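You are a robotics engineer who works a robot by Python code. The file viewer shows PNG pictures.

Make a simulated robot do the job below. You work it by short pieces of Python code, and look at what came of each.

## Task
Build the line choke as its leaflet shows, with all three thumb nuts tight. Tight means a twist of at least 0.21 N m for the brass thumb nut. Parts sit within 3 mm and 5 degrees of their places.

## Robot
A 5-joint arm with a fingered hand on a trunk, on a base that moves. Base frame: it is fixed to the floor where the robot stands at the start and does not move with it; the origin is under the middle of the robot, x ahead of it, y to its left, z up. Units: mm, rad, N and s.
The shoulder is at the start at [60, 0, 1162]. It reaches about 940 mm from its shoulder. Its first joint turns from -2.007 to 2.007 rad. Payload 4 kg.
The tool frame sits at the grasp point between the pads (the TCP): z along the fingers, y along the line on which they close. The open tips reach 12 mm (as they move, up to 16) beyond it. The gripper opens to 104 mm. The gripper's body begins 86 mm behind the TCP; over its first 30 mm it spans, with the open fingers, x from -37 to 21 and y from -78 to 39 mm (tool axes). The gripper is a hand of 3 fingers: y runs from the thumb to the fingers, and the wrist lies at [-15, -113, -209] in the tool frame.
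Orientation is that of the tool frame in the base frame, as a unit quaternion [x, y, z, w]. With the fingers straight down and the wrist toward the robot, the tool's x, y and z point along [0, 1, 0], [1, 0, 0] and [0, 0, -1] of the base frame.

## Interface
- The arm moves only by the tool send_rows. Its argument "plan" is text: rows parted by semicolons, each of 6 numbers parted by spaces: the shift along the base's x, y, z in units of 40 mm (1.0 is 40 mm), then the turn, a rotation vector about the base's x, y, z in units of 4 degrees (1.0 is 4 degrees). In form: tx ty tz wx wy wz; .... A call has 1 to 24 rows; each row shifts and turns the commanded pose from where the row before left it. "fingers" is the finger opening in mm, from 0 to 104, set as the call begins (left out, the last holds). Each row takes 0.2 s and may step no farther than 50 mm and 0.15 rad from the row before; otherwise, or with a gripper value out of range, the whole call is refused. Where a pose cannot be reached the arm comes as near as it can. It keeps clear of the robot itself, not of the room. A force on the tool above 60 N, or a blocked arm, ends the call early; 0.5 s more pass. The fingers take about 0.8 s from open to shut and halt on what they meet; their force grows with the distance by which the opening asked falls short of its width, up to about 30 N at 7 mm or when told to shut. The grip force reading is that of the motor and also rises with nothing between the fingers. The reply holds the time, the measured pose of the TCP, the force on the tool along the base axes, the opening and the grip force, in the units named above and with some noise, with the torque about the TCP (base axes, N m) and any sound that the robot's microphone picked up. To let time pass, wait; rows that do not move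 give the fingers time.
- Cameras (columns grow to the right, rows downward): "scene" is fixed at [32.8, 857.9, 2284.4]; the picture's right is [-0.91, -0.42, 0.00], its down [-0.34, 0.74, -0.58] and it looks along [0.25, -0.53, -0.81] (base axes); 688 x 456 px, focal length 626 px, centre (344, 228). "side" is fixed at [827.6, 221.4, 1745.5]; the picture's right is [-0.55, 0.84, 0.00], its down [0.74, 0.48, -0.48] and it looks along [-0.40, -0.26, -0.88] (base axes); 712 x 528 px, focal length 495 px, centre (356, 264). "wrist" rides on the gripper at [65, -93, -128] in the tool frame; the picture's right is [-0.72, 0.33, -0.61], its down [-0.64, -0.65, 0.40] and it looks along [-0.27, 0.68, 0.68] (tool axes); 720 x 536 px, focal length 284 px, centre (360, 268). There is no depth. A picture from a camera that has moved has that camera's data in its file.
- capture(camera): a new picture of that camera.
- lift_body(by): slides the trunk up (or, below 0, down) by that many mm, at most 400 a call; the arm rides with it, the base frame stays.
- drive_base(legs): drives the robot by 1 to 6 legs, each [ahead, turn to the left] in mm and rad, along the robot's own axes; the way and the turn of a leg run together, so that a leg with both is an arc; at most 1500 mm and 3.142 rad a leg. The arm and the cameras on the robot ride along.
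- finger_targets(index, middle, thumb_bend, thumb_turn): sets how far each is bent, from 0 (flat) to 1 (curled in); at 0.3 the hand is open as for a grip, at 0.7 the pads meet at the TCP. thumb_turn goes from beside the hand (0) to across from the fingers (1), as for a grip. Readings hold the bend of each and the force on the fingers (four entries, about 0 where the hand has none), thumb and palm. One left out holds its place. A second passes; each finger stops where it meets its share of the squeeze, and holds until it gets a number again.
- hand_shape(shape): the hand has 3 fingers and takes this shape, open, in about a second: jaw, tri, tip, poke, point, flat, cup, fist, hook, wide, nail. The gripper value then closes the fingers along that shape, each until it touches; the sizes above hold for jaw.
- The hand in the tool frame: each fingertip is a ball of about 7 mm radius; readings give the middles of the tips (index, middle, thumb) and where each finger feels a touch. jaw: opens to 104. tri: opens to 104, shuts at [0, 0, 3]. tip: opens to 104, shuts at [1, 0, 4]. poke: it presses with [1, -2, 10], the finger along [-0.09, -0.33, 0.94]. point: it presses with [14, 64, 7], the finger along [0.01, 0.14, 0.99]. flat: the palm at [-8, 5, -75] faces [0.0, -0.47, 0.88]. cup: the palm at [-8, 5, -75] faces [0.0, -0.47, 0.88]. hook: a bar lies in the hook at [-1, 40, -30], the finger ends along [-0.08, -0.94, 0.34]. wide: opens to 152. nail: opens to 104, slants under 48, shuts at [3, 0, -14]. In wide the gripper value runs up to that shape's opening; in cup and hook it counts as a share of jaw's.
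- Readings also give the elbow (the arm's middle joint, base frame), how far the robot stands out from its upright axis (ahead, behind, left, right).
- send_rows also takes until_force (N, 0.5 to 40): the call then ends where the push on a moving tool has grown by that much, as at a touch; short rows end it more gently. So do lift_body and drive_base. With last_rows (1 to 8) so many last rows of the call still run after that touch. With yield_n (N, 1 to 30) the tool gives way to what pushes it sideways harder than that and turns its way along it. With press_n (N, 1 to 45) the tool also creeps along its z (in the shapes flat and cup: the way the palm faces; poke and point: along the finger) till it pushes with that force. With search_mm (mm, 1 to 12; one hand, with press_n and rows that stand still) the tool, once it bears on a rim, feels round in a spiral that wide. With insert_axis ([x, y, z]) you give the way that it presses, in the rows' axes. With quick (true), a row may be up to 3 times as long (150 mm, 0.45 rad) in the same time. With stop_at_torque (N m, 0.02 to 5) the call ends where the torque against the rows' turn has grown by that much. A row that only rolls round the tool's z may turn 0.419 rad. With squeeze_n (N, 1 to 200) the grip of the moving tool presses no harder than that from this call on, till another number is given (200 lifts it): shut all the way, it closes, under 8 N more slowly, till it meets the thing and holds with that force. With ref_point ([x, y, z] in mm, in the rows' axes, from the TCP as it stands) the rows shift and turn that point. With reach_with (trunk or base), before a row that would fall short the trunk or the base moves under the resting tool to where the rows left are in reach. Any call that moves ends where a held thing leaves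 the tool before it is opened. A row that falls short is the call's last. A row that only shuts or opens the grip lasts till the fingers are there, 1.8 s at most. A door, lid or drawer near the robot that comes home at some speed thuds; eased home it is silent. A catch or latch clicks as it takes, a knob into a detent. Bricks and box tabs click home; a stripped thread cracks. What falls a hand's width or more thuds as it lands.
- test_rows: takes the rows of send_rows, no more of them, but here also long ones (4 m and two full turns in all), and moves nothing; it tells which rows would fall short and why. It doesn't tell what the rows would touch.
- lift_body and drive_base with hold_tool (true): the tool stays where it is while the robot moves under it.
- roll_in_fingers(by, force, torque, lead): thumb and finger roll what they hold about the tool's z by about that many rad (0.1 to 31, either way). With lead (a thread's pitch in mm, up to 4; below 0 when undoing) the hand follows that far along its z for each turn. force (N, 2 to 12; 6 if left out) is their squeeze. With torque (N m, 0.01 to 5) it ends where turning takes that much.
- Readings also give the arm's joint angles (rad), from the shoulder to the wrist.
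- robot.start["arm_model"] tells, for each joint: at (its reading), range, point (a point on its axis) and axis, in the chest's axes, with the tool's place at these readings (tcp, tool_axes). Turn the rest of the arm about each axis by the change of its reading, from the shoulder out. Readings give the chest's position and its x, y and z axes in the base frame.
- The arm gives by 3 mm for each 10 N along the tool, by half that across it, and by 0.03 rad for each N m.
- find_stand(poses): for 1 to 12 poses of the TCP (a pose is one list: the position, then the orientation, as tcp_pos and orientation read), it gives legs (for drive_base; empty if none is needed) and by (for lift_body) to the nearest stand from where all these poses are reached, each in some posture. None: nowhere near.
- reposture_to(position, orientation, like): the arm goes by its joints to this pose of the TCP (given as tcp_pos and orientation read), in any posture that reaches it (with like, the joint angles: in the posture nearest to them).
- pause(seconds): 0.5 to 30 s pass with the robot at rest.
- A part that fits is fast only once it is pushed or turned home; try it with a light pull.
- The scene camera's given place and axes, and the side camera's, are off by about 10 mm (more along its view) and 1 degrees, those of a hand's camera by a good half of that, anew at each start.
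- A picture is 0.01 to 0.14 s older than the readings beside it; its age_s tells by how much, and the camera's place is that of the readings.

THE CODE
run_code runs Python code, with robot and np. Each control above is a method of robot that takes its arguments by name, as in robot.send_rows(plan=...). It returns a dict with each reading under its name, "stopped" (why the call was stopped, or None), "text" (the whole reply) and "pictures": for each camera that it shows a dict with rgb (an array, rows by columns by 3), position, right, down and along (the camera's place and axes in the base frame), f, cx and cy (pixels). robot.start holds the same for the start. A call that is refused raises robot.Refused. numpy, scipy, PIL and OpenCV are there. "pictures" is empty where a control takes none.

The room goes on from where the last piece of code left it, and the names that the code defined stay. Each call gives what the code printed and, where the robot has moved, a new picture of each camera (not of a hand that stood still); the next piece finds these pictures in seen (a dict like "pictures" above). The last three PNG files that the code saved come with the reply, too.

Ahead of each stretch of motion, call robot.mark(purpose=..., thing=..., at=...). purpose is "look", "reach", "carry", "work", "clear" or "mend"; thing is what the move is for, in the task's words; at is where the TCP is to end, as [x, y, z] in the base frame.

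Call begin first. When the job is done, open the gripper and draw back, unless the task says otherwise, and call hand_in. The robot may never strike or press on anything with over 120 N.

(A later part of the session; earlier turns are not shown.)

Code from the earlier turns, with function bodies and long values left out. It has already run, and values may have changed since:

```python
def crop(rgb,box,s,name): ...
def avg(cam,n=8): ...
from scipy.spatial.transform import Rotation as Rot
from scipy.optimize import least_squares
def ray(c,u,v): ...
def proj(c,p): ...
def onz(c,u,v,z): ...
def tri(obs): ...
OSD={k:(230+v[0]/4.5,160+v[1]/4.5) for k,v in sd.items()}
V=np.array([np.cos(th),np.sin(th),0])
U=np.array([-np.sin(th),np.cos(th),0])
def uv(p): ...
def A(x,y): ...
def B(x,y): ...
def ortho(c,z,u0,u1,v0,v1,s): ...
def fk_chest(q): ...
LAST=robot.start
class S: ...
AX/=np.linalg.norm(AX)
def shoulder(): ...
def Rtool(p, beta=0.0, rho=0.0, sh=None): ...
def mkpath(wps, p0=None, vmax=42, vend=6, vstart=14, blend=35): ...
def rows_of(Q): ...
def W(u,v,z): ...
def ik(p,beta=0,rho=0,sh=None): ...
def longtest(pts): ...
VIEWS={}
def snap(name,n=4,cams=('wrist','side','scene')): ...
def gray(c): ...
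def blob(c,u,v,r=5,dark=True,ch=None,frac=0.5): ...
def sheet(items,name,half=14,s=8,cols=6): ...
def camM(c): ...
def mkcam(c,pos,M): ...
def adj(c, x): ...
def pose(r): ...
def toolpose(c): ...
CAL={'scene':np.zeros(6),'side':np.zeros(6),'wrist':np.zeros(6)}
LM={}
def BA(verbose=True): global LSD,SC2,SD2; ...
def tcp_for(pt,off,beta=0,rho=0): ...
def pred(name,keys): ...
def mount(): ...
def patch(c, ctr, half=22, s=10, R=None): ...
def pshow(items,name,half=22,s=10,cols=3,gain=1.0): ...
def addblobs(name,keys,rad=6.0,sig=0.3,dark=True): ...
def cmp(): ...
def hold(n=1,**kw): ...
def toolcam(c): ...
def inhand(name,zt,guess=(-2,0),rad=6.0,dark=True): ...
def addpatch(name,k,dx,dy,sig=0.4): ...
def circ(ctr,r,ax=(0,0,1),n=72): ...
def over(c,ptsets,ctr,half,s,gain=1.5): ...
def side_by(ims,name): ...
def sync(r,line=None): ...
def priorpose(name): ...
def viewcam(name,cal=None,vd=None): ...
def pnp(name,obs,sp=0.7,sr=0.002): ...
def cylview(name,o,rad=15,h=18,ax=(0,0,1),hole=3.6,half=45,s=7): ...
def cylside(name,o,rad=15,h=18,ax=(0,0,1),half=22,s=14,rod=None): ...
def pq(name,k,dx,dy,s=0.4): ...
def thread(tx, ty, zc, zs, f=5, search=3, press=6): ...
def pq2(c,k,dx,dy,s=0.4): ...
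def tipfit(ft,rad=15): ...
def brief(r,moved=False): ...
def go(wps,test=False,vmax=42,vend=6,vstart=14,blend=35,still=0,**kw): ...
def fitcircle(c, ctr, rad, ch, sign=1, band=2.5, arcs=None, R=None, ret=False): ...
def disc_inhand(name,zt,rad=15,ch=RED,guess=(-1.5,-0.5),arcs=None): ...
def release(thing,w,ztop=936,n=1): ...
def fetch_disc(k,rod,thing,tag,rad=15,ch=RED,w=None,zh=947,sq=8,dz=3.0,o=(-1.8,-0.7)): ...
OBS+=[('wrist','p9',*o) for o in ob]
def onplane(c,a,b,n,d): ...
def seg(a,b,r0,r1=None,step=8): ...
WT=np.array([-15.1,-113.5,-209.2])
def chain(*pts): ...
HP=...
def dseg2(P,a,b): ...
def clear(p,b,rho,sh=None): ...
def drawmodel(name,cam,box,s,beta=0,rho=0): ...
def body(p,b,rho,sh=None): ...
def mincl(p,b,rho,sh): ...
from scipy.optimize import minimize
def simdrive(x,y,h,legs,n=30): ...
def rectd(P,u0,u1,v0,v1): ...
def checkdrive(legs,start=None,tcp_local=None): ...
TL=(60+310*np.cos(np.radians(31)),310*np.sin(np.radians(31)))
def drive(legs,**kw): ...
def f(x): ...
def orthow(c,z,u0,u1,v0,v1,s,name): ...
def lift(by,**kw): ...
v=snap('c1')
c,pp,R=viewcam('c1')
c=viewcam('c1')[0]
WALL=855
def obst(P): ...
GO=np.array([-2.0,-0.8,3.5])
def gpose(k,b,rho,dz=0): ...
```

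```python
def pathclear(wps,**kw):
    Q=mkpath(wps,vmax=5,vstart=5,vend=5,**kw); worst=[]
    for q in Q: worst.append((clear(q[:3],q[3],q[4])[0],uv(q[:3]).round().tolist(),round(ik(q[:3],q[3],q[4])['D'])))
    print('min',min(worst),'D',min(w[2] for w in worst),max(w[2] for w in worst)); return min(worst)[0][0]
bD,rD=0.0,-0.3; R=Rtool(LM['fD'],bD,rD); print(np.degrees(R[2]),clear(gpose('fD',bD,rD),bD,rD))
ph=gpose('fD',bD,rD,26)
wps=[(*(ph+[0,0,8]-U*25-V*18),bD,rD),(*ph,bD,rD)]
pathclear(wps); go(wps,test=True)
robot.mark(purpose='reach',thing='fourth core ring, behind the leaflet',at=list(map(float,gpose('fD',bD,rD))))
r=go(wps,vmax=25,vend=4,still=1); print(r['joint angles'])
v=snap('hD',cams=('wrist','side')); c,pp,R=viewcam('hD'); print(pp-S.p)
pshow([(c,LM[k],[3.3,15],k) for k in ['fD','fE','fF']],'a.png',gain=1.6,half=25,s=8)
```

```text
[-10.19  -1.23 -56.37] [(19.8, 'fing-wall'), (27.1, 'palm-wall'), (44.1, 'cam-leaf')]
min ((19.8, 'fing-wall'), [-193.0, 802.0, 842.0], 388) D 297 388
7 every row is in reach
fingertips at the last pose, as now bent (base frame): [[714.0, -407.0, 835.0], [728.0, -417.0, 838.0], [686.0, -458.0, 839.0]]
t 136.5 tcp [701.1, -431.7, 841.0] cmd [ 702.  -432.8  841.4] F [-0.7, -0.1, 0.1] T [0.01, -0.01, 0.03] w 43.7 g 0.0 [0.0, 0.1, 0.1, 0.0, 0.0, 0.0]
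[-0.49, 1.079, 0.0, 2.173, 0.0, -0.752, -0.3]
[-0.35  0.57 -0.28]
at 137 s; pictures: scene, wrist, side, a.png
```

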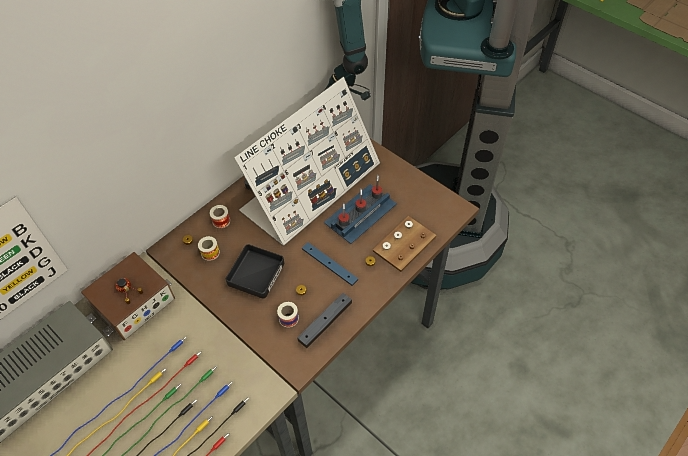

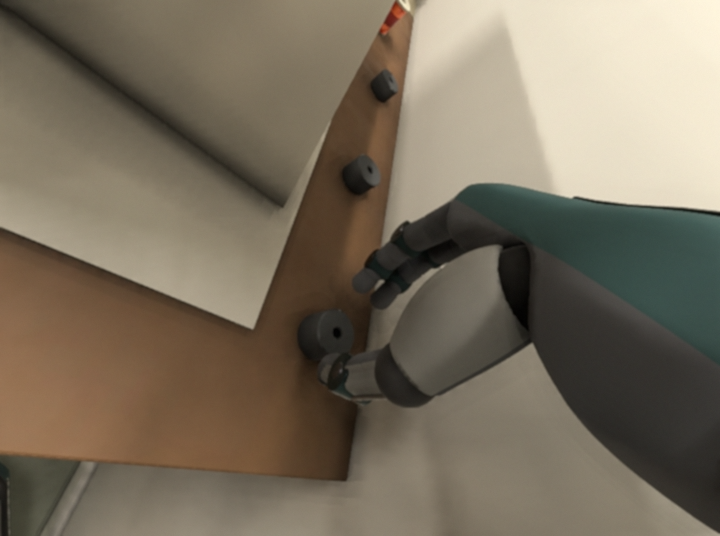

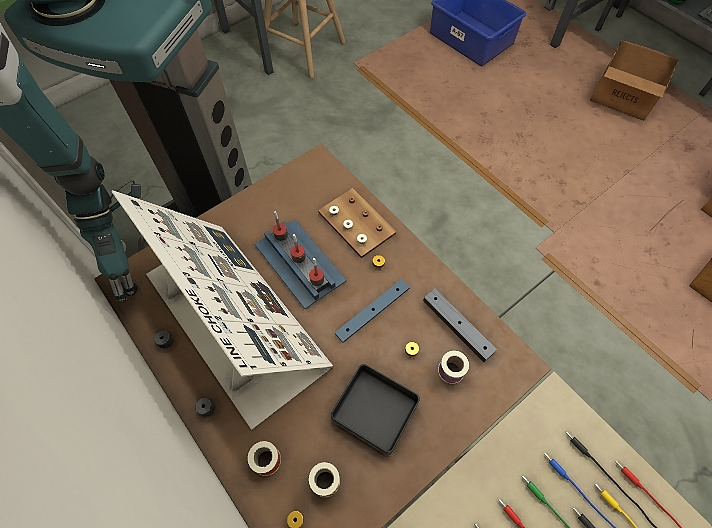

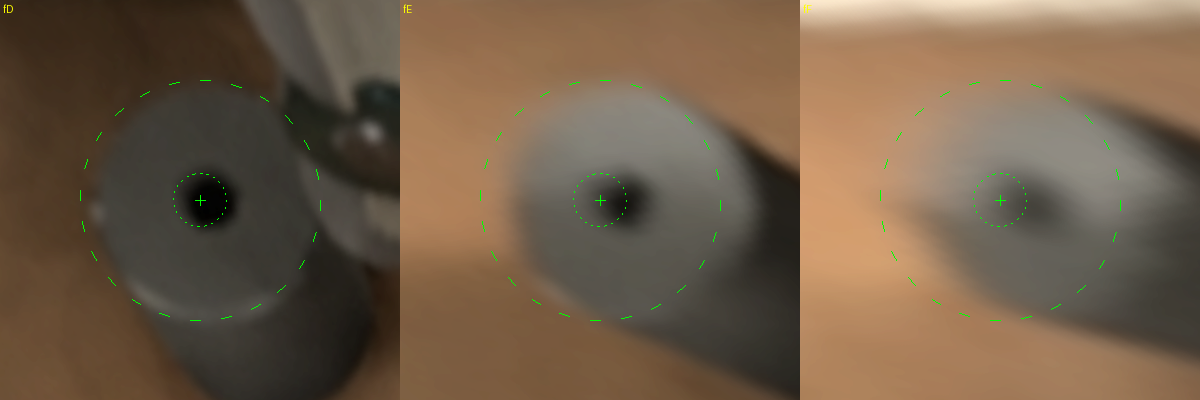

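```python
LM['fD']=LM['fD']-U*0.7
def grip(sq,need,n=2,**kw):
    r=hold(n,fingers=0,squeeze_n=sq,**kw)
    for i in range(2):
        if r['finger forces'][4]>=need: break
        r=hold(2,**kw)
    print(r['fingertips']); return r
pg=gpose('fD',bD,rD)
r=go([tuple(pg)],vstart=8,vend=4)
r=grip(18,12,n=4)
v=snap('gD',cams=('wrist',)); c,pp,R=viewcam('gD')
offD=R.T@(LM['fD']-pp); axD=R.T@[0,0,-1.]; print(offD,axD)
def held_on_plane(name,off0,ax,rad=6):
    tc=toolcam(VIEWS[name]['wrist']); b=blob(tc,*proj(tc,off0),r=rad*1.7); return onplane(tc,*b,np.array(ax),np.array(ax)@off0)
offD=held_on_plane('gD',offD,axD); print(offD)
ph=tcp_for(LM['t3']+[0,0,48],offD,bD,rD)
wps=[tuple(S.p+[0,0,28]),tuple(W(-280,745,848)),tuple(W(-280,555,848)),tuple(W(-190,492,950)),tuple(ph)]
cl=pathclear(wps,blend=45)
side_by([cylview('gD',offD,h=19.5,ax=axD)],'a.png')
```

```text
t 137.4 tcp [700.7, -434.2, 815.6] cmd [ 701.8 -433.4  815.6] F [0.4, -0.5, -0.8] T [0.0, 0.03, 0.01] w 43.7 g 0.1 [0.0, 0.1, 0.1, 0.1, 0.0, 0.0]
t 139.4 tcp [700.8, -434.0, 815.8] cmd [ 701.8 -433.4  815.6] F [-0.2, -0.3, 0.8] T [-0.02, 0.0, 0.01] w 22.4 g 12.5 [6.7, 4.9, 0.1, 0.0, 10.8, 0.0]
   > mean force: [0.19, 0.05, -0.05]
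   > touch: [[3.2, 11.4, 4.3], [-10.2, 12.6, 4.4], [-0.8, -13.9, 3.1]]
t 139.9 tcp [700.8, -434.0, 815.8] cmd [ 701.8 -433.4  815.6] F [-0.1, -0.5, -0.3] T [0.02, 0.01, 0.01] w 22.4 g 12.8 [6.7, 4.9, 0.0, 0.0, 10.6, 0.0]
   > mean force: [-0.31, 0.03, 0.08]
   > touch: [[3.8, 12.0, 4.0], [-9.7, 12.7, 3.9], [-0.6, -14.1, 2.8]]
t 140.4 tcp [700.8, -434.0, 815.8] cmd [ 701.8 -433.4  815.6] F [0.8, -0.2, -0.6] T [0.01, -0.02, -0.03] w 22.4 g 13.4 [6.7, 4.9, 0.1, 0.1, 10.8, 0.0]
   > mean force: [-0.28, 0.19, -0.02]
   > touch: [[3.8, 12.0, 3.7], [-10.0, 12.4, 4.6], [-0.2, -13.7, 3.7]]
[[4.9, 15.8, 3.4], [-11.0, 18.4, 3.8], [0.8, -18.8, 3.1]]
[-3.61 -0.44 -4.45] [0.18 0.02 0.98]
[-6.04 -1.42 -3.99]
min ((14.5, 'fing-leaf'), [-280.0, 614.0, 848.0], 280) D 277 520
at 140 s; pictures: scene, wrist, side, a.png
```

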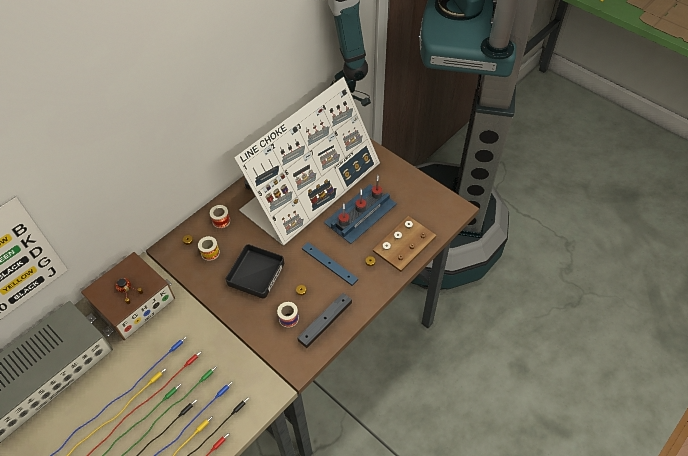

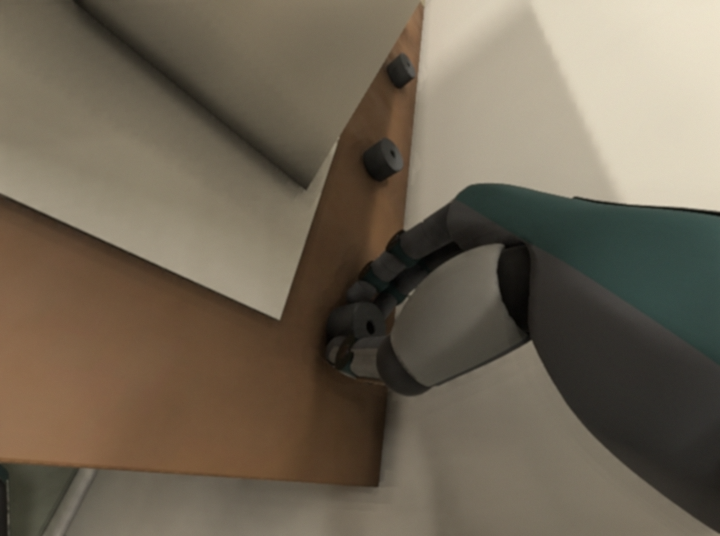

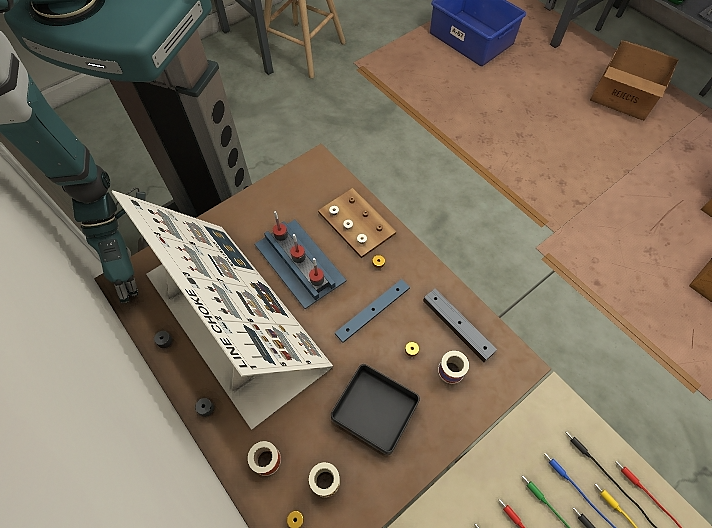

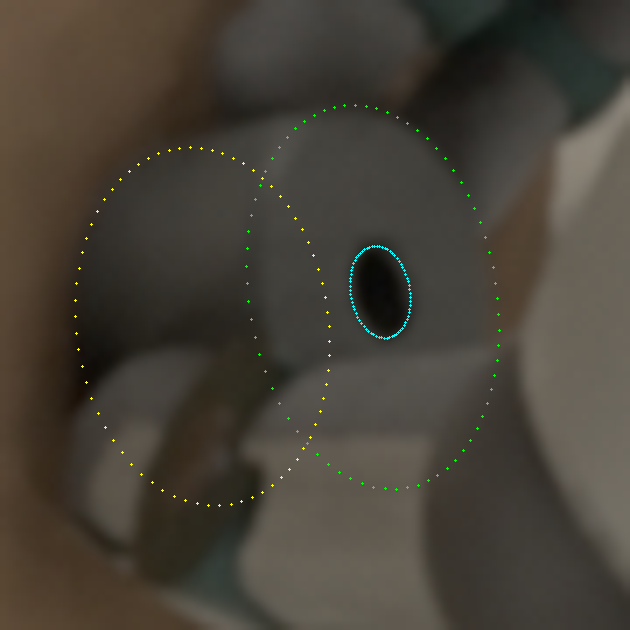

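```python
robot.mark(purpose='carry',thing='fourth core ring onto the left rod',at=[float(ph[0]),float(ph[1]),864])
r=go(wps,blend=45,vmax=38,vstart=8,vend=3,still=1); print(r['fingertips'])
v=snap('pD',cams=('wrist','side','scene')); c,pp,R=viewcam('pD'); off=held_on_plane('pD',offD,axD); print(off,pp-S.p,pp+R@(off+19.5*axD)-LM['t3'])
pshow([(c,LM[k],[2.2,3],k) for k in ['t2','t3','b1','b2','n1','w3']],'a.png',gain=1.2,half=16,cols=3)
side_by([cylview('pD',off,h=19.5,ax=axD),cylside('pD',off,h=19.5,ax=axD,rod='t3')],'b.png')
```

```text
t 142.3 tcp [542.0, -473.4, 845.6] cmd [ 470.7 -101.7  958.9] F [0.7, 0.1, -1.1] T [0.01, 0.02, 0.04] w 21.1 g 17.9 [8.5, 6.9, 0.0, 0.0, 14.6, 0.1]
   > touch: [[4.1, 11.5, 3.7], [-9.7, 13.7, 3.7], [-1.3, -13.7, 3.1]]
   > out of reach, approached as far as the arm can: row 8 (row 8: the arm would meet the robot's body; short by 39.0 mm and 0.122 rad)
[[6.9, 16.3, 3.1], [-11.0, 18.4, 3.8], [-0.3, -19.1, 2.5]]
[-5.64 -0.7  -4.08] [  48.59 -267.4   -84.09] [  47.95 -267.91  -55.59]
at 142 s; pictures: scene, wrist, side, a.png, b.png
```

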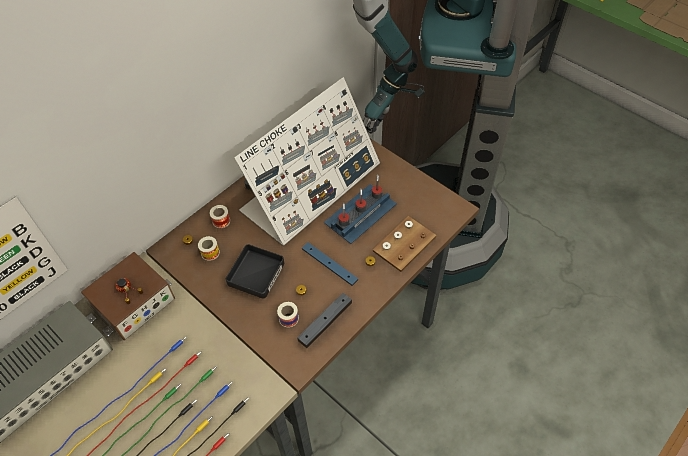

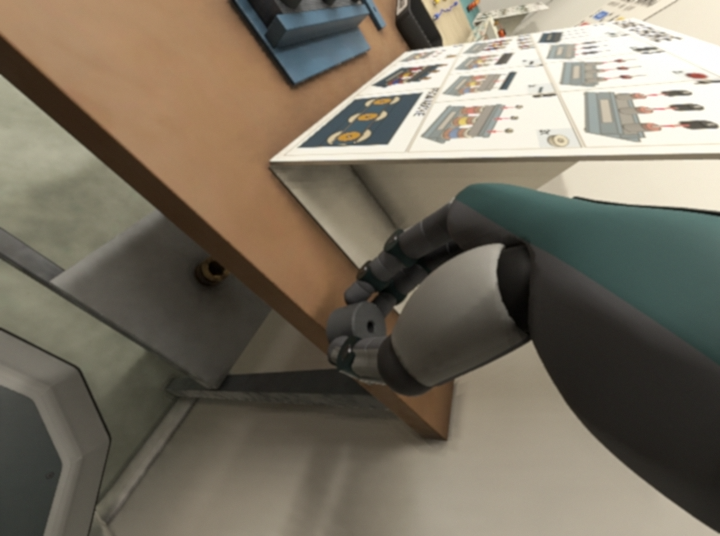

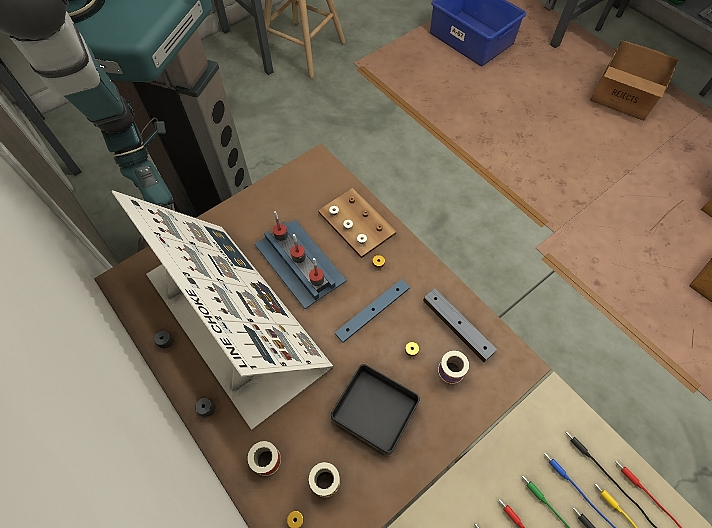

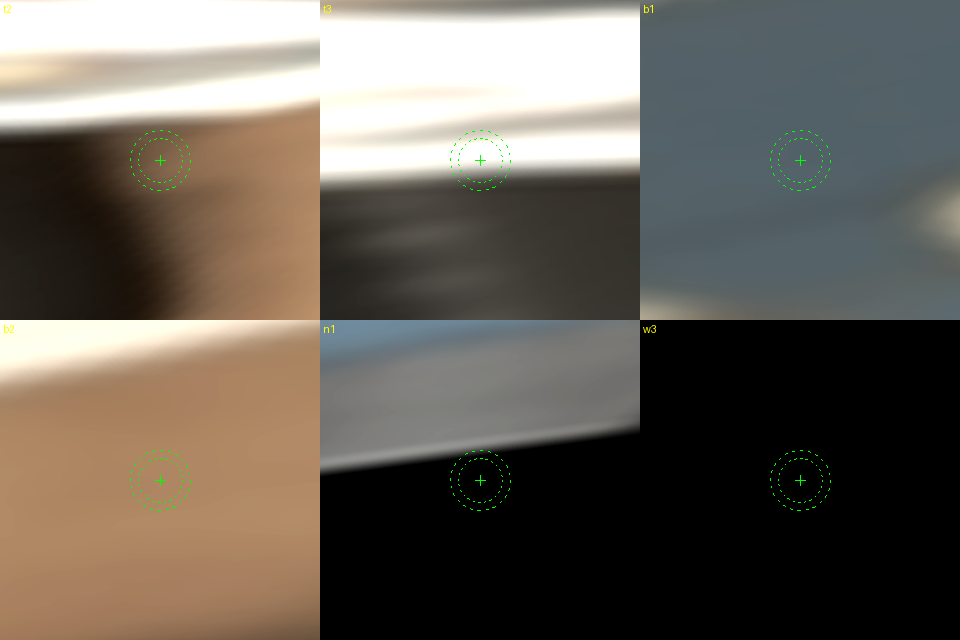

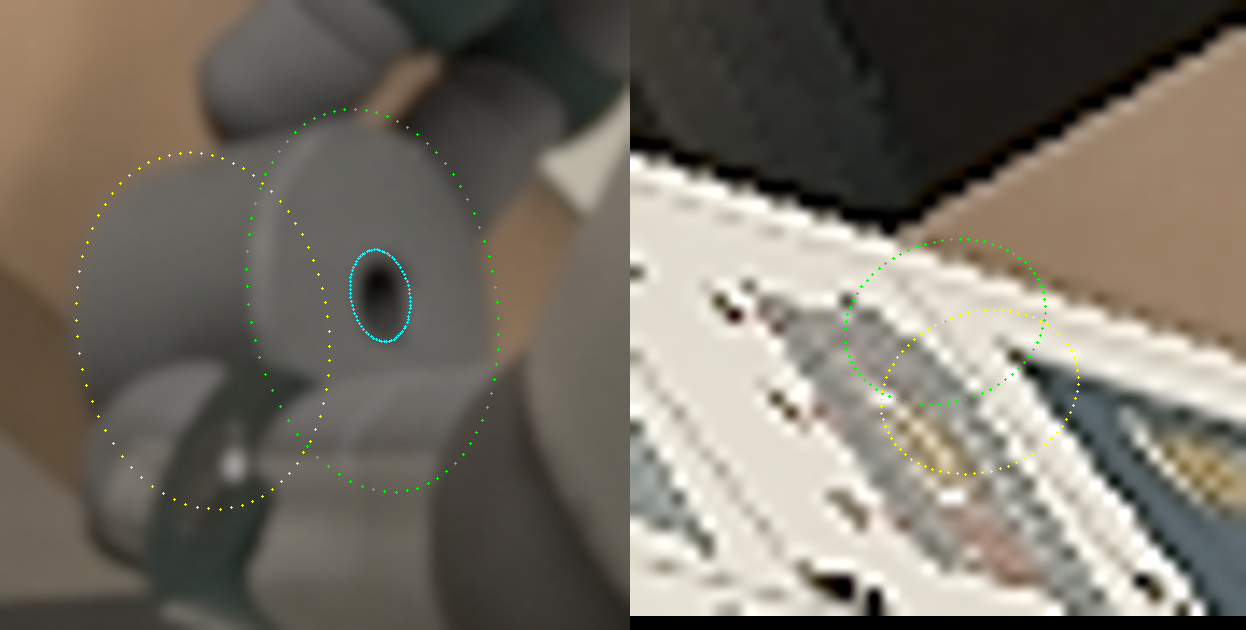

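```python
import re,ast
def cmdtips(row='0 0 0 0 0 0'):
    t=robot.test_rows(plan=row)['text']; return np.array(ast.literal_eval(re.search(r'\(base frame\): (\[\[.*\]\])',t).group(1))),t
T,t=cmdtips(); print(t); p_,R_=pose(LAST); print(p_+np.array(LAST['fingertips'])@R_.T, LAST['joint angles'])
S.p=p_.copy(); S.R=Rtool(S.p,S.beta,S.rho); print(np.degrees(Rot.from_matrix(S.R@R_.T).as_rotvec()))
for b in (0.2,0.35,0.5):
    w=[(*W(-283,640,850),b,rD),(*W(-283,555,860),b,rD),(*W(-190,492,952),b*.5,rD),(*ph,bD,rD)]
    print(b); pathclear(w,blend=45); go(w,test=True,vmax=38,blend=45)
```

```text
every row is in reach
fingertips at the last pose, as now bent (base frame): [[540.0, -456.0, 843.0], [558.0, -460.0, 845.0], [535.0, -491.0, 845.0]]
[[ 541.59 -456.06  840.92]
 [ 559.01 -459.99  843.44]
 [ 536.26 -491.69  843.64]] [-0.754, 1.166, 0.0, 2.506, 0.0, -1.173, -0.309]
[ 0.17  0.19 -0.32]
0.2
min ((9.8, 'fing-leaf'), [-283.0, 612.0, 853.0], 290) D 286 520
16 would fall short: row 3, 4, 5, 6, 7, 11 (row 3: the arm would meet the robot's body; short by 37.0 mm and 0.122 rad; another posture of the arm reaches the last pose; with reach_with the robot looks for a place from which the rows are in reach)
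fingertips at the last pose, as now bent (base frame): [[462.0, -87.0, 956.0], [480.0, -83.0, 959.0], [472.0, -121.0, 958.0]]
0.35
min ((5.5, 'fing-leaf'), [-283.0, 610.0, 854.0], 311) D 286 520
18 would fall short: row 5, 6, 7, 8, 9 (row 5: the arm would meet the robot's body; short by 18.0 mm and 0.07 rad; another posture of the arm reaches the last pose; with reach_with the robot looks for a place from which the rows are in reach)
fingertips at the last pose, as now bent (base frame): [[462.0, -86.0, 956.0], [479.0, -83.0, 958.0], [472.0, -121.0, 958.0]]
0.5
min ((0.4, 'palm-leaf'), [-283.0, 625.0, 852.0], 336) D 287 520
20 every row is in reach
fingertips at the last pose, as now bent (base frame): [[462.0, -87.0, 956.0], [479.0, -83.0, 958.0], [472.0, -121.0, 958.0]]
at 142 s; pictures: scene, wrist, side
```

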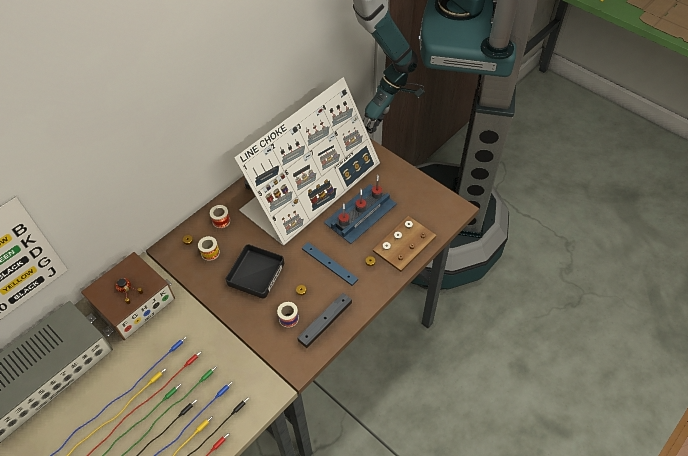

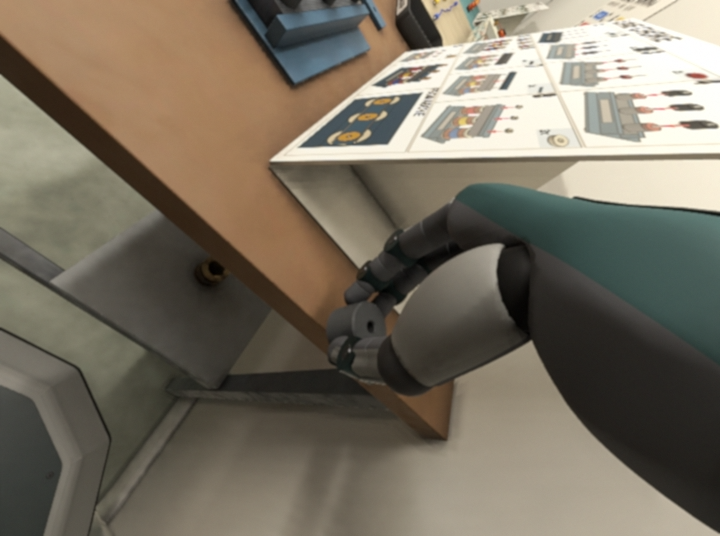

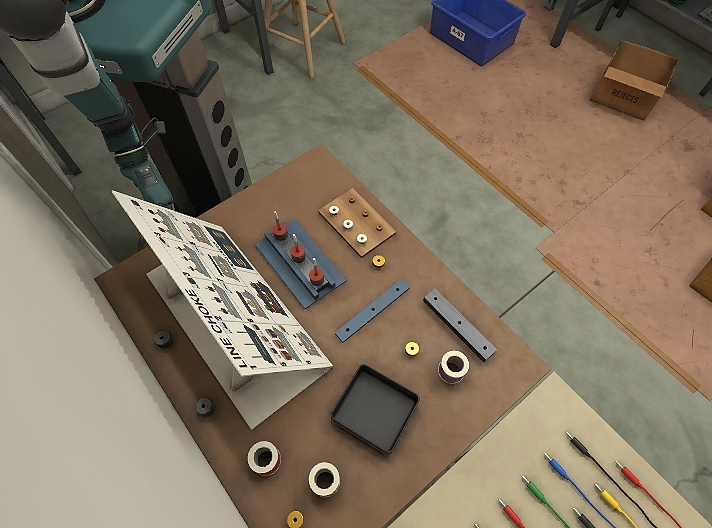

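```python
def reach_ok(rows):
    for n in range(0,len(rows),24):
        rr=rows[n:n+24]
        if n:   # lump the rows before into long ones
            pre=np.array([[float(x) for x in r.split()] for r in rows[:n]]); Rt=Rot.identity()
            for w in pre[:,3:]: Rt=Rot.from_rotvec(np.radians(w*4))*Rt
            lump=' '.join('%.4f'%x for x in np.r_[pre[:,:3].sum(0),np.degrees(Rt.as_rotvec())/4]); rr=[lump]+rr[:23]
        t=robot.test_rows(plan='; '.join(rr))['text']
        if not t.startswith('every row'): return t.split('\n')[0]
    return None
def go(wps,test=False,vmax=42,vend=6,vstart=14,blend=35,still=0,force=False,**kw):
    Q=mkpath(wps,vmax=vmax,vend=vend,vstart=vstart,blend=blend); rows,poses=rows_of(Q)
    for i in range(still): rows.append('0 0 0 0 0 0'); poses.append(poses[-1])
    bad=reach_ok(rows)
    if test: print(len(rows),'rows',bad or 'ok'); return bad is None
    assert force or bad is None,bad
    for a in range(0,len(rows),24):
        p0=S.p.copy(); r=robot.send_rows(plan='; '.join(rows[a:a+24]),**kw)
        ps=poses[min(a+24,len(rows))-1]; S.p,S.R,S.beta,S.rho=ps[0].copy(),ps[1],ps[2],ps[3]
        short='out of reach' in r['text']
        if r['stopped'] or short:
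            pm=np.array(r['tcp_pos']); ps=min(poses[a:a+24],key=lambda x:np.linalg.norm(x[0]-pm)); S.beta,S.rho=ps[2],ps[3]
            sync(r,[p0]+[x[0] for x in poses[a:a+24]])
        brief(r,moved=vend<=8 and np.linalg.norm(S.p-p0)>8)
        assert not short
        if r['stopped']: break
    return r
S.p=p_+[-0.8,0.2,1.0]; S.R=R_
for b,u in ((0.55,-297),(0.62,-305),(0.7,-312),(0.78,-320)):
    w=[(*W(u+8,668,850),b*.75,rD),(*W(u,630,853),b,rD),(*W(u,548,858),b,rD),(*W(-200,492,958),0.2,rD),(*ph,bD,rD)]
    print(b,u); pathclear(w,blend=45); go(w,test=True,vmax=40,blend=45)
```

```text
0.55 -297
min ((9.0, 'palm-leaf'), [-296.0, 626.0, 853.0], 337) D 286 520
20 rows ok
0.62 -305
min ((12.7, 'palm-leaf'), [-305.0, 620.0, 854.0], 345) D 285 520
23 rows ok
0.7 -312
min ((15.0, 'palm-leaf'), [-312.0, 620.0, 854.0], 357) D 285 520
24 rows ok
0.78 -320
min ((18.8, 'palm-leaf'), [-320.0, 616.0, 854.0], 368) D 285 520
25 rows would fall short: row 1 (row 1: the arm can't take that pose from this posture; short by 354.0 mm and 0.401 rad; another posture of the arm reaches the last pose; with reach_with the robot looks for a place from which the rows are in reach)
at 142 s; pictures: scene, wrist, side
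```

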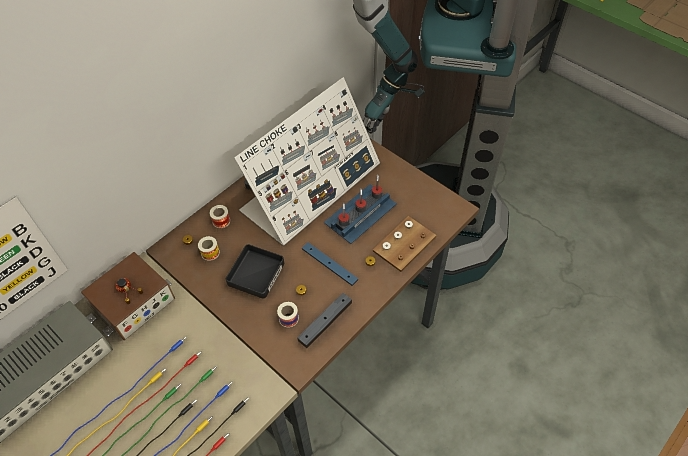

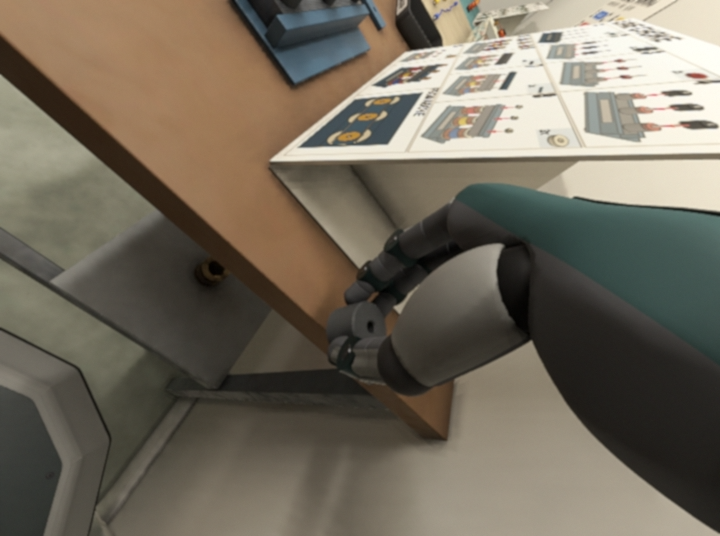

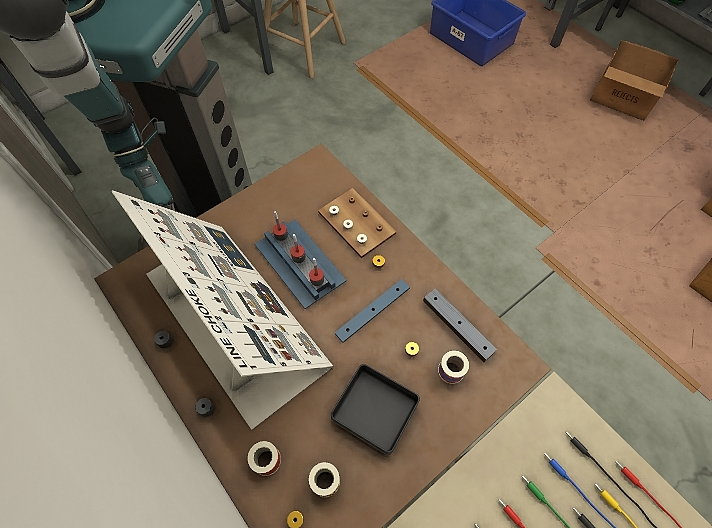

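```python
def reach_ok(rows):
    k=int(np.ceil(len(rows)/24)); A=np.array([[float(x) for x in r.split()] for r in rows]); rr=[]
    for n in range(0,len(A),k):
        Rt=Rot.identity()
        for w in A[n:n+k,3:]: Rt=Rot.from_rotvec(np.radians(w*4))*Rt
        rr.append(' '.join('%.4f'%x for x in np.r_[A[n:n+k,:3].sum(0),np.degrees(Rt.as_rotvec())/4]))
    t=robot.test_rows(plan='; '.join(rr))['text']
    return None if t.startswith('every row') else t.split('\n')[0]
b,u=0.63,-307
w=[(*W(u+8,668,850),b*.75,rD),(*W(u,630,853),b,rD),(*W(u,548,858),b,rD),(*W(-200,492,958),0.2,rD),(*ph,bD,rD)]
pathclear(w,blend=45)
r=go(w,blend=45,vmax=40,vend=3,still=1); print(r['fingertips'])
v=snap('pD',cams=('wrist','side','scene')); c,pp,R=viewcam('pD'); off=held_on_plane('pD',offD,axD); print(off,pp-S.p,pp+R@(off+19.5*axD)-LM['t3'])
pshow([(c,LM[k],[2.2,3],k) for k in ['t2','t3','b1','b2','n1','w3']],'a.png',gain=1.2,half=16,cols=3)
side_by([cylview('pD',off,h=19.5,ax=axD),cylside('pD',off,h=19.5,ax=axD,rod='t3')],'b.png')
```

```text
min ((14.0, 'palm-leaf'), [-307.0, 622.0, 853.0], 346) D 285 520
t 147.4 tcp [471.0, -102.5, 958.7] cmd [ 470.7 -101.7  958.9] F [0.9, 0.4, -0.6] T [-0.01, 0.01, -0.02] w 20.2 g 18.0 [8.8, 9.9, 0.1, 0.1, 14.5, 0.1]
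   > touch: [[4.4, 12.0, 3.6], [-9.7, 14.2, 4.2], [-0.5, -13.7, 3.6]]
[[7.1, 14.0, 2.6], [-11.0, 18.4, 3.8], [2.1, -18.1, 3.6]]
[-6.14 -0.69 -3.99] [ 0.45 -0.89  0.33] [ 0.47 -0.17 28.82]
at 147 s; pictures: scene, wrist, side, a.png, b.png
```

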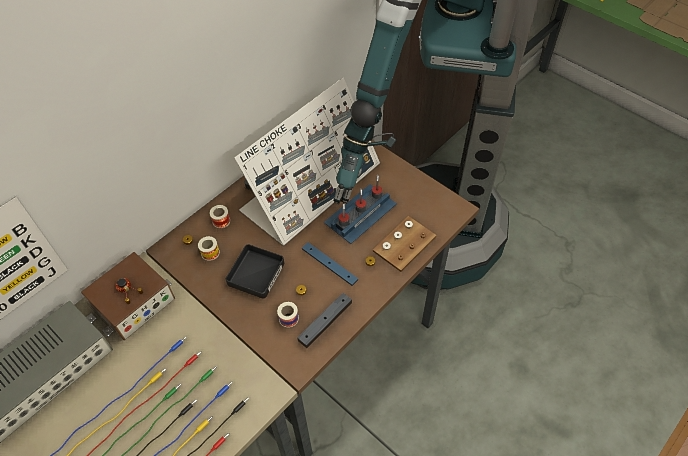

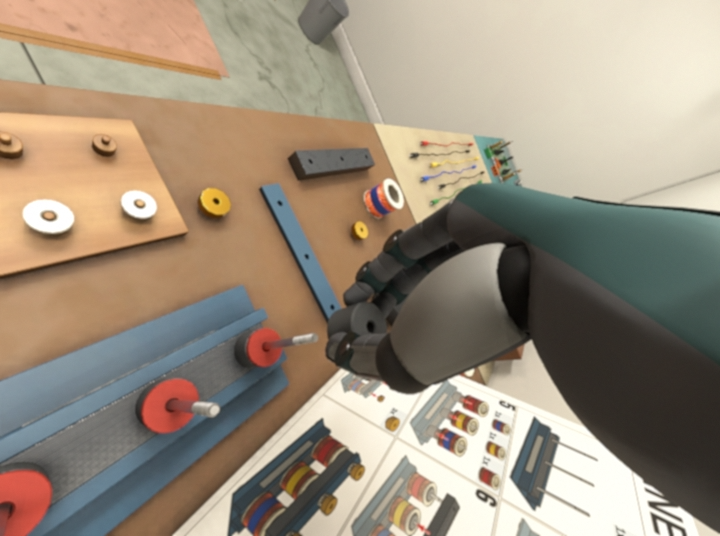

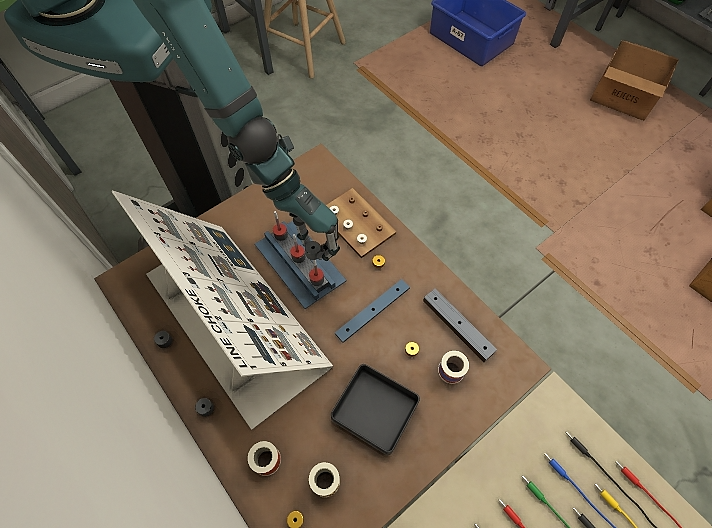

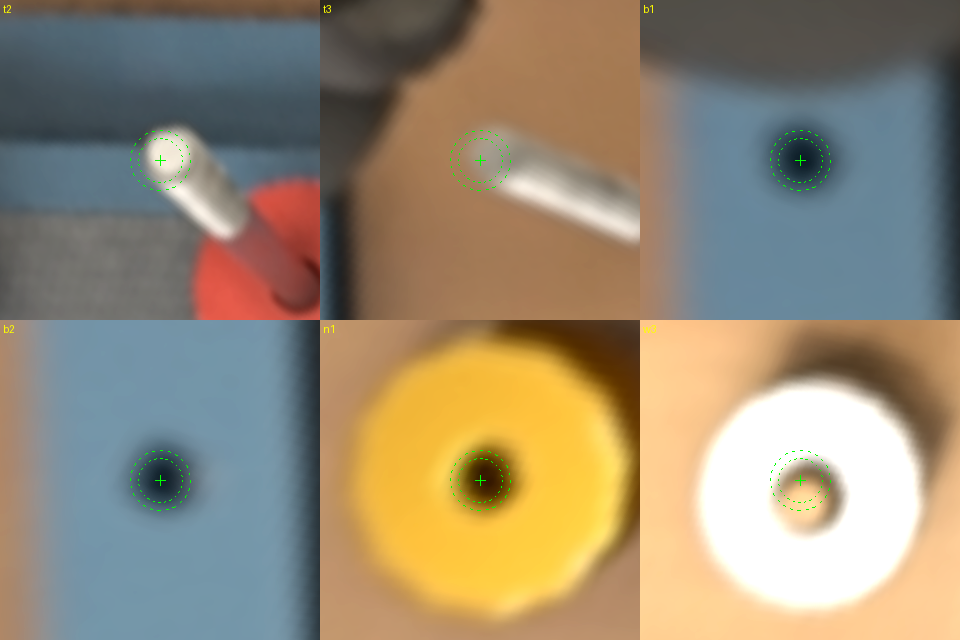

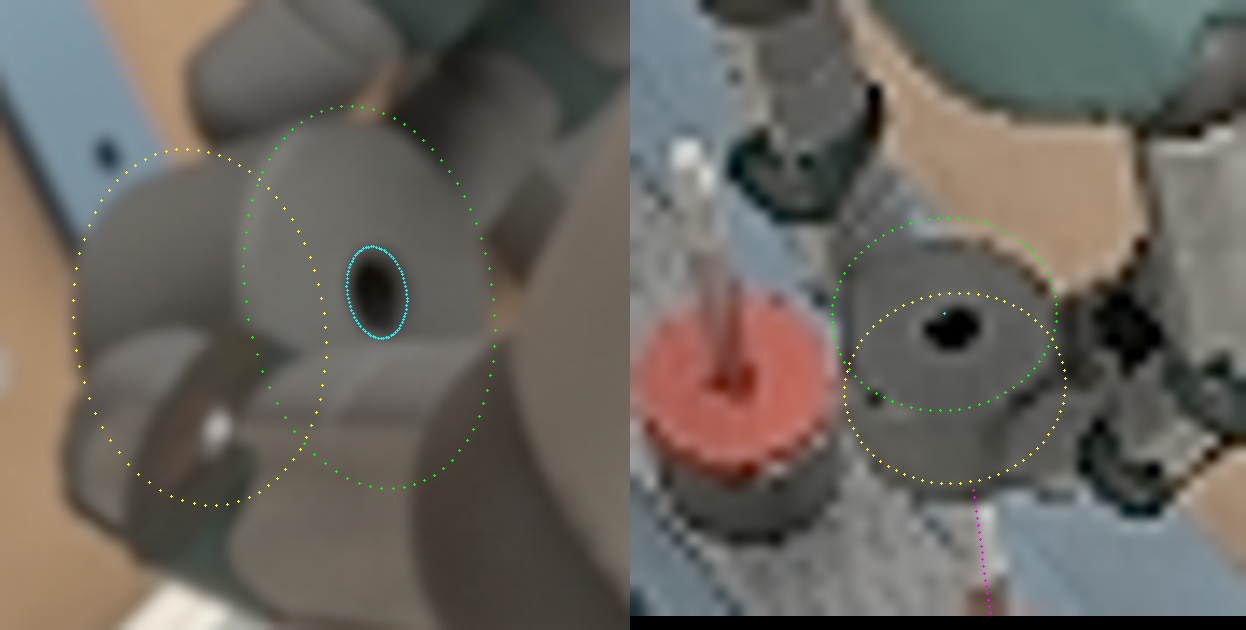

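```python
ob=[pq('pD','t2',0.3,0.6),pq('pD','t3',0.7,0.4,0.5),pq('pD','b1',0.2,0.0,0.4),pq('pD','b2',0.2,0.0,0.4),pq('pD','n1',0.9,0.1,0.4)]
pnp('pD',ob); OBS+=[('wrist','pD',*o) for o in ob]
def tri_hole(name,off0,rod=None):
    c,pp,R=viewcam(name); cs=adj(VIEWS[name]['side'],CAL['side']); P=pp+R@off0
    a=blob(c,*proj(c,P),r=10); b=blob(cs,*proj(cs,P),r=4.0); print('side d',np.array(b)-proj(cs,P))
    # weight the near camera far more
    s=least_squares(lambda x:np.r_[(proj(c,x)-a)/0.4,(proj(cs,x)-b)/0.25],P); print('res',s.fun); return R.T@(s.x-pp)
off3=tri_hole('pD',off); print(off3)
cs=adj(VIEWS['pD']['side'],CAL['side']); print(np.array(blob(cs,*proj(cs,LM['t2']),r=3,dark=False))-proj(cs,LM['t2']))
side_by([cylview('pD',off3,h=19.5,ax=axD),cylside('pD',off3,h=19.5,ax=axD,rod='t3')],'b.png')
```

```text
pnp [-0.24  0.48 -0.04] [ 0.01 -0.03 -0.11] res [-0.55 -0.14  0.66 -0.61 -0.19  0.3  -0.37  0.33  0.79  0.15]
side d [0.37 1.11]
res [-0.02 -0.14 -0.29  0.07]
[-7.05  0.55 -2.39]
[0.17 0.66]
at 147 s; pictures: b.png
```

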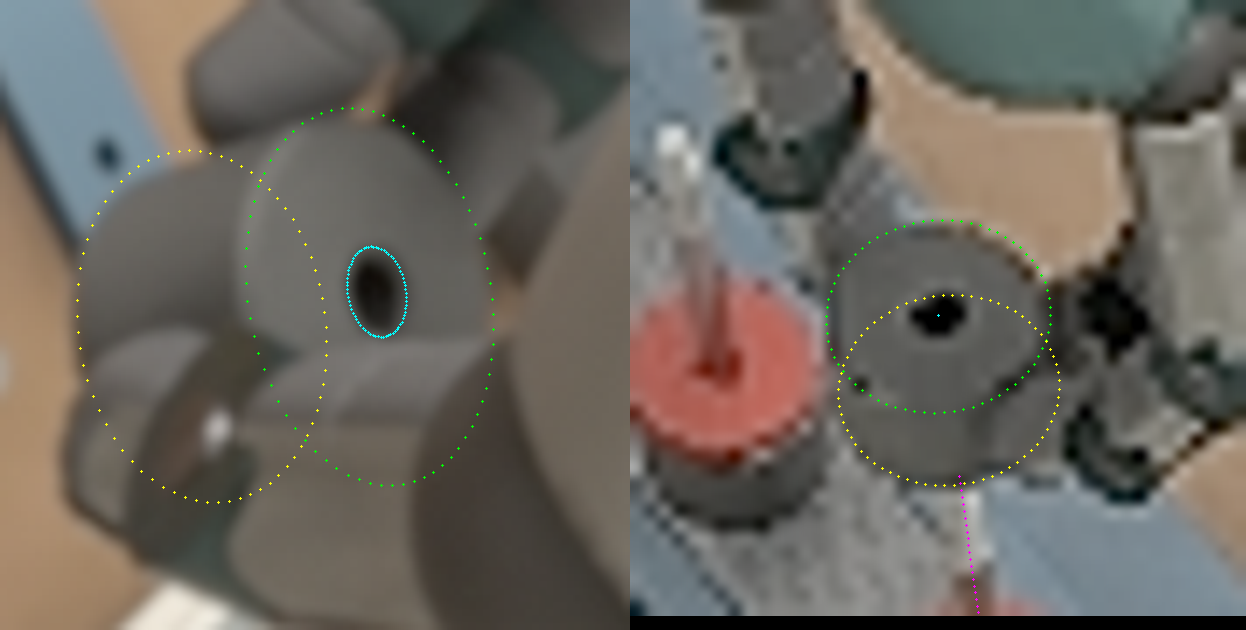

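```python
c,pp,R=viewcam('pD'); bot=np.array([-6.8,0.1,-3.0])+19.5*axD+[-0.4,-0.4,0]
d=LM['t3']-(pp+R@bot); print(pp-S.p,d)
tx,ty=S.p[:2]+d[:2]+0.4*(pp-S.p)[:2]; zc=S.p[2]+d[2]; print(tx,ty,zc)
r=thread(tx,ty,zc,zc-66)
```

```text
[ 0.21 -0.42  0.29] [ -1.41  -0.79 -27.99]
469.37601414802145 -102.70367387032482 930.9043781133042
t 148.3 tcp [469.0, -103.3, 934.3] cmd [ 469.4 -102.7  934.9] F [0.8, 0.6, -0.4] T [-0.01, 0.02, -0.01] w 19.8 g 18.1 [9.5, 10.6, 0.0, 0.1, 14.8, 0.0]
   > touch: [[3.0, 12.5, 4.3], [-9.7, 13.6, 3.5], [-1.2, -12.8, 3.8]]
t 152.1 tcp [468.6, -102.4, 869.2] cmd [ 469.4 -102.7  869.2] F [0.1, 0.2, -0.7] T [0.01, 0.01, 0.01] w 21.3 g 18.1 [7.2, 10.8, 0.0, 0.0, 14.6, 0.0]
   > touch: [[3.0, 10.3, 3.0], [-8.3, 14.9, 3.3], [0.2, -13.9, 3.1]]
   > stopped in row 16: the force on the tool changed by as much as was asked; the commanded pose now lies on the row's line, as far along as the tool got
at 152 s; pictures: scene, wrist, side
```

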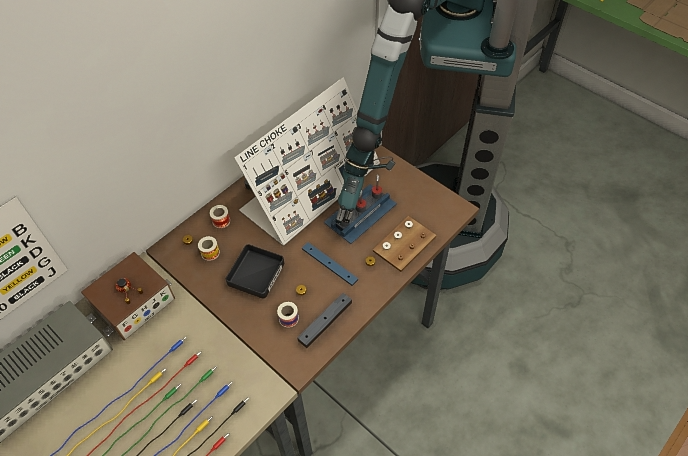

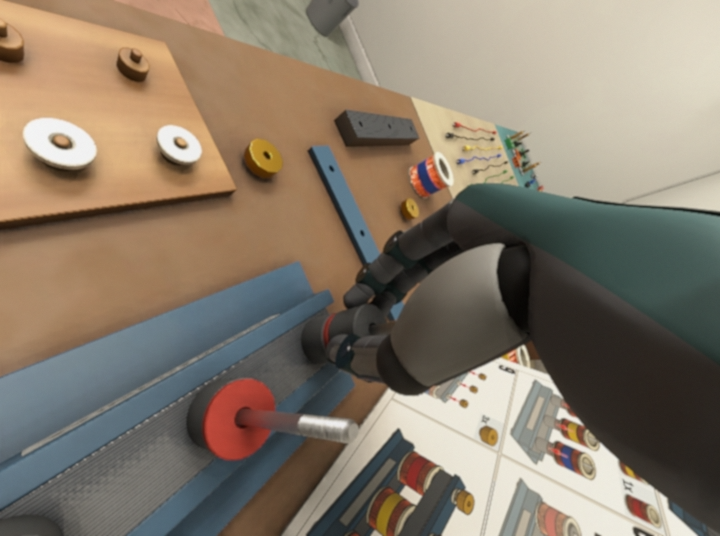

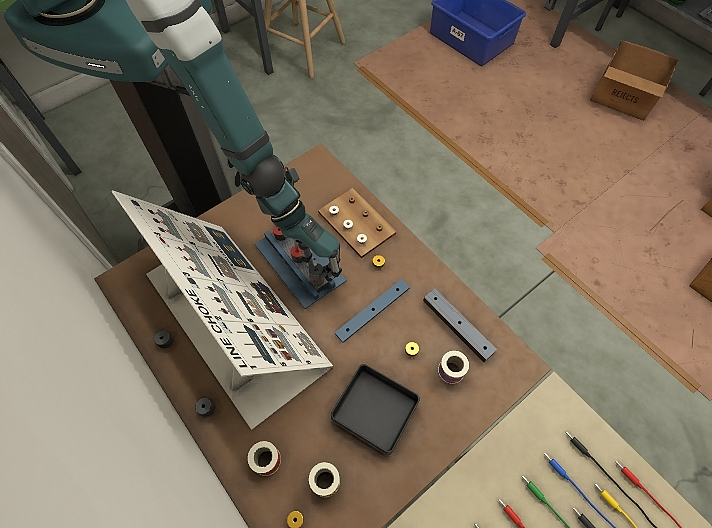

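```python
release('fourth core ring',42,ztop=940,n=2)
# fast vectorised clearance
def rotm(ax,a):
    ax=np.array(ax,float); K=np.array([[0,-ax[2],ax[1]],[ax[2],0,-ax[0]],[-ax[1],ax[0],0]]); a=np.asarray(a)[:,None,None]
    return np.eye(3)+np.sin(a)*K+(1-np.cos(a))*(K@K)
HALL=np.vstack([HP[k][::(1 if k in('cam','wrist') else 2)] for k in HP]+[[[6,29,4,7],[-11,29,4,7],[0,-29,3,7.5],[-19,46,-42,9]]])
def fastclear(Q,ferr=()):
    # Q: (n,5) u,v,z,beta,rho in table axes (x=v,y=u)
    sh=uv(shoulder()); p=Q[:,[1,0,2]]; sh=sh[[1,0,2]]
    R1=rotm([0,1,0],Q[:,3])@np.array([[0,1,0],[1,0,0],[0,0,-1.]])@rotm(AX,Q[:,4]); off=-(R1@WT)[:,1]; d=p-sh
    yaw=np.arctan2(d[:,1],d[:,0])-np.arcsin(off/np.hypot(d[:,0],d[:,1])); R=rotm([0,0,1],yaw)@R1
    w=p+R@WT; dw=w-sh; r=np.hypot(dw[:,0],dw[:,1]); D=np.hypot(r,dw[:,2]); Dc=np.minimum(D,697.9)
    sl=np.arctan2(-dw[:,2],r)+np.arccos((356.6**2+Dc**2-341.4**2)/(2*356.6*Dc))+0.15
    fd=np.c_[-np.cos(sl)*dw[:,0]/r,-np.cos(sl)*dw[:,1]/r,np.sin(sl)]; t=np.arange(0,280,14.)
    P=np.concatenate([p[:,None]+np.einsum('nij,kj->nki',R,HALL[:,:3]),w[:,None]+fd[:,None]*t[None,:,None]],1); rad=np.r_[HALL[:,3],39+t/56]
    n,m=P.shape[:2]; Pf=P.reshape(-1,3); rr=np.tile(rad,n)
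    B=np.c_[Pf[:,0:1]*V+Pf[:,1:2]*U+Pf[:,2:3]*[0,0,1],rr]; o=obst(B); c=np.min(list(o.values()),0)
    c=np.minimum(c,np.where(Pf[:,1]>-275,Pf[:,2]-802-rr+12,99))
    for k in ferr:
        f=uv(LM[k]); dr=np.hypot(Pf[:,0]-f[1],Pf[:,1]-f[0])-15; dz=Pf[:,2]-f[2]
        c=np.minimum(c,np.hypot(np.maximum(dr,0),np.maximum(dz,0))+np.minimum(np.maximum(dr,dz),0)-rr+10)
    return np.minimum(c.reshape(n,m).min(1),(694-D)*2+10),D
SCL=np.array([1,1,1,200,200.])
def dense(Wp,k=5):
    t=np.linspace(0,len(Wp)-1,(len(Wp)-1)*k+1); return np.stack([np.interp(t,np.arange(len(Wp)),Wp[:,j]) for j in range(5)],1)
def optpath(init,ferr,cap=22,iters=120):
    a,b=init[0],init[-1]
    def cost(x):
        Wp=np.vstack([a,x.reshape(-1,5)/SCL,b]); c,D=fastclear(dense(Wp),ferr); d=np.diff(Wp*SCL,axis=0)
        return np.sum(np.exp(np.minimum((cap-c)/4,30)))*0.3+0.002*np.sum(d**2)+0.004*np.sum(np.diff(d,axis=0)**2)
    s=minimize(cost,(init[1:-1]*SCL).ravel(),method='L-BFGS-B',options=dict(maxiter=iters,eps=0.05,maxfun=40000))
    return np.vstack([a,s.x.reshape(-1,5)/SCL,b])
print('fE grasp table')
for b in (0.08,0.12,0.16,0.2):
    print(b,[ (rho,float(fastclear(np.array([[*uv(gpose('fE',b,rho)),b,rho]]))[0][0].round(1))) for rho in (-0.25,-0.2,-0.15,-0.1,-0.05,0)])
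```

```text
t 153.6 tcp [469.0, -104.3, 870.1] cmd [ 469.4 -102.7  869.2] F [-0.2, 0.9, 0.1] T [-0.01, 0.02, 0.0] w 43.4 g 0.0 [0.0, 0.0, 0.0, 0.1, 0.0, 0.0]
   > mean force: [0.05, -0.06, 0.0]
t 154.8 tcp [469.1, -101.6, 938.7] cmd [ 469.4 -102.7  940. ] F [0.0, 0.3, 0.0] T [0.02, -0.02, -0.02] w 43.3 g 0.0 [0.0, 0.1, 0.1, 0.0, 0.1, 0.0]
fE grasp table
0.08 [(-0.25, -10.2), (-0.2, -7.0), (-0.15, -3.8), (-0.1, -0.6), (-0.05, 2.4), (0, 5.4)]
0.12 [(-0.25, -4.7), (-0.2, -1.4), (-0.15, 1.8), (-0.1, 5.0), (-0.05, 8.2), (0, 6.4)]
0.16 [(-0.25, 0.9), (-0.2, 4.3), (-0.15, 7.7), (-0.1, 9.7), (-0.05, 8.5), (0, 5.4)]
0.2 [(-0.25, 6.9), (-0.2, 8.0), (-0.15, 8.3), (-0.1, 8.5), (-0.05, 7.1), (0, 4.0)]
at 155 s; pictures: scene, wrist, side
```

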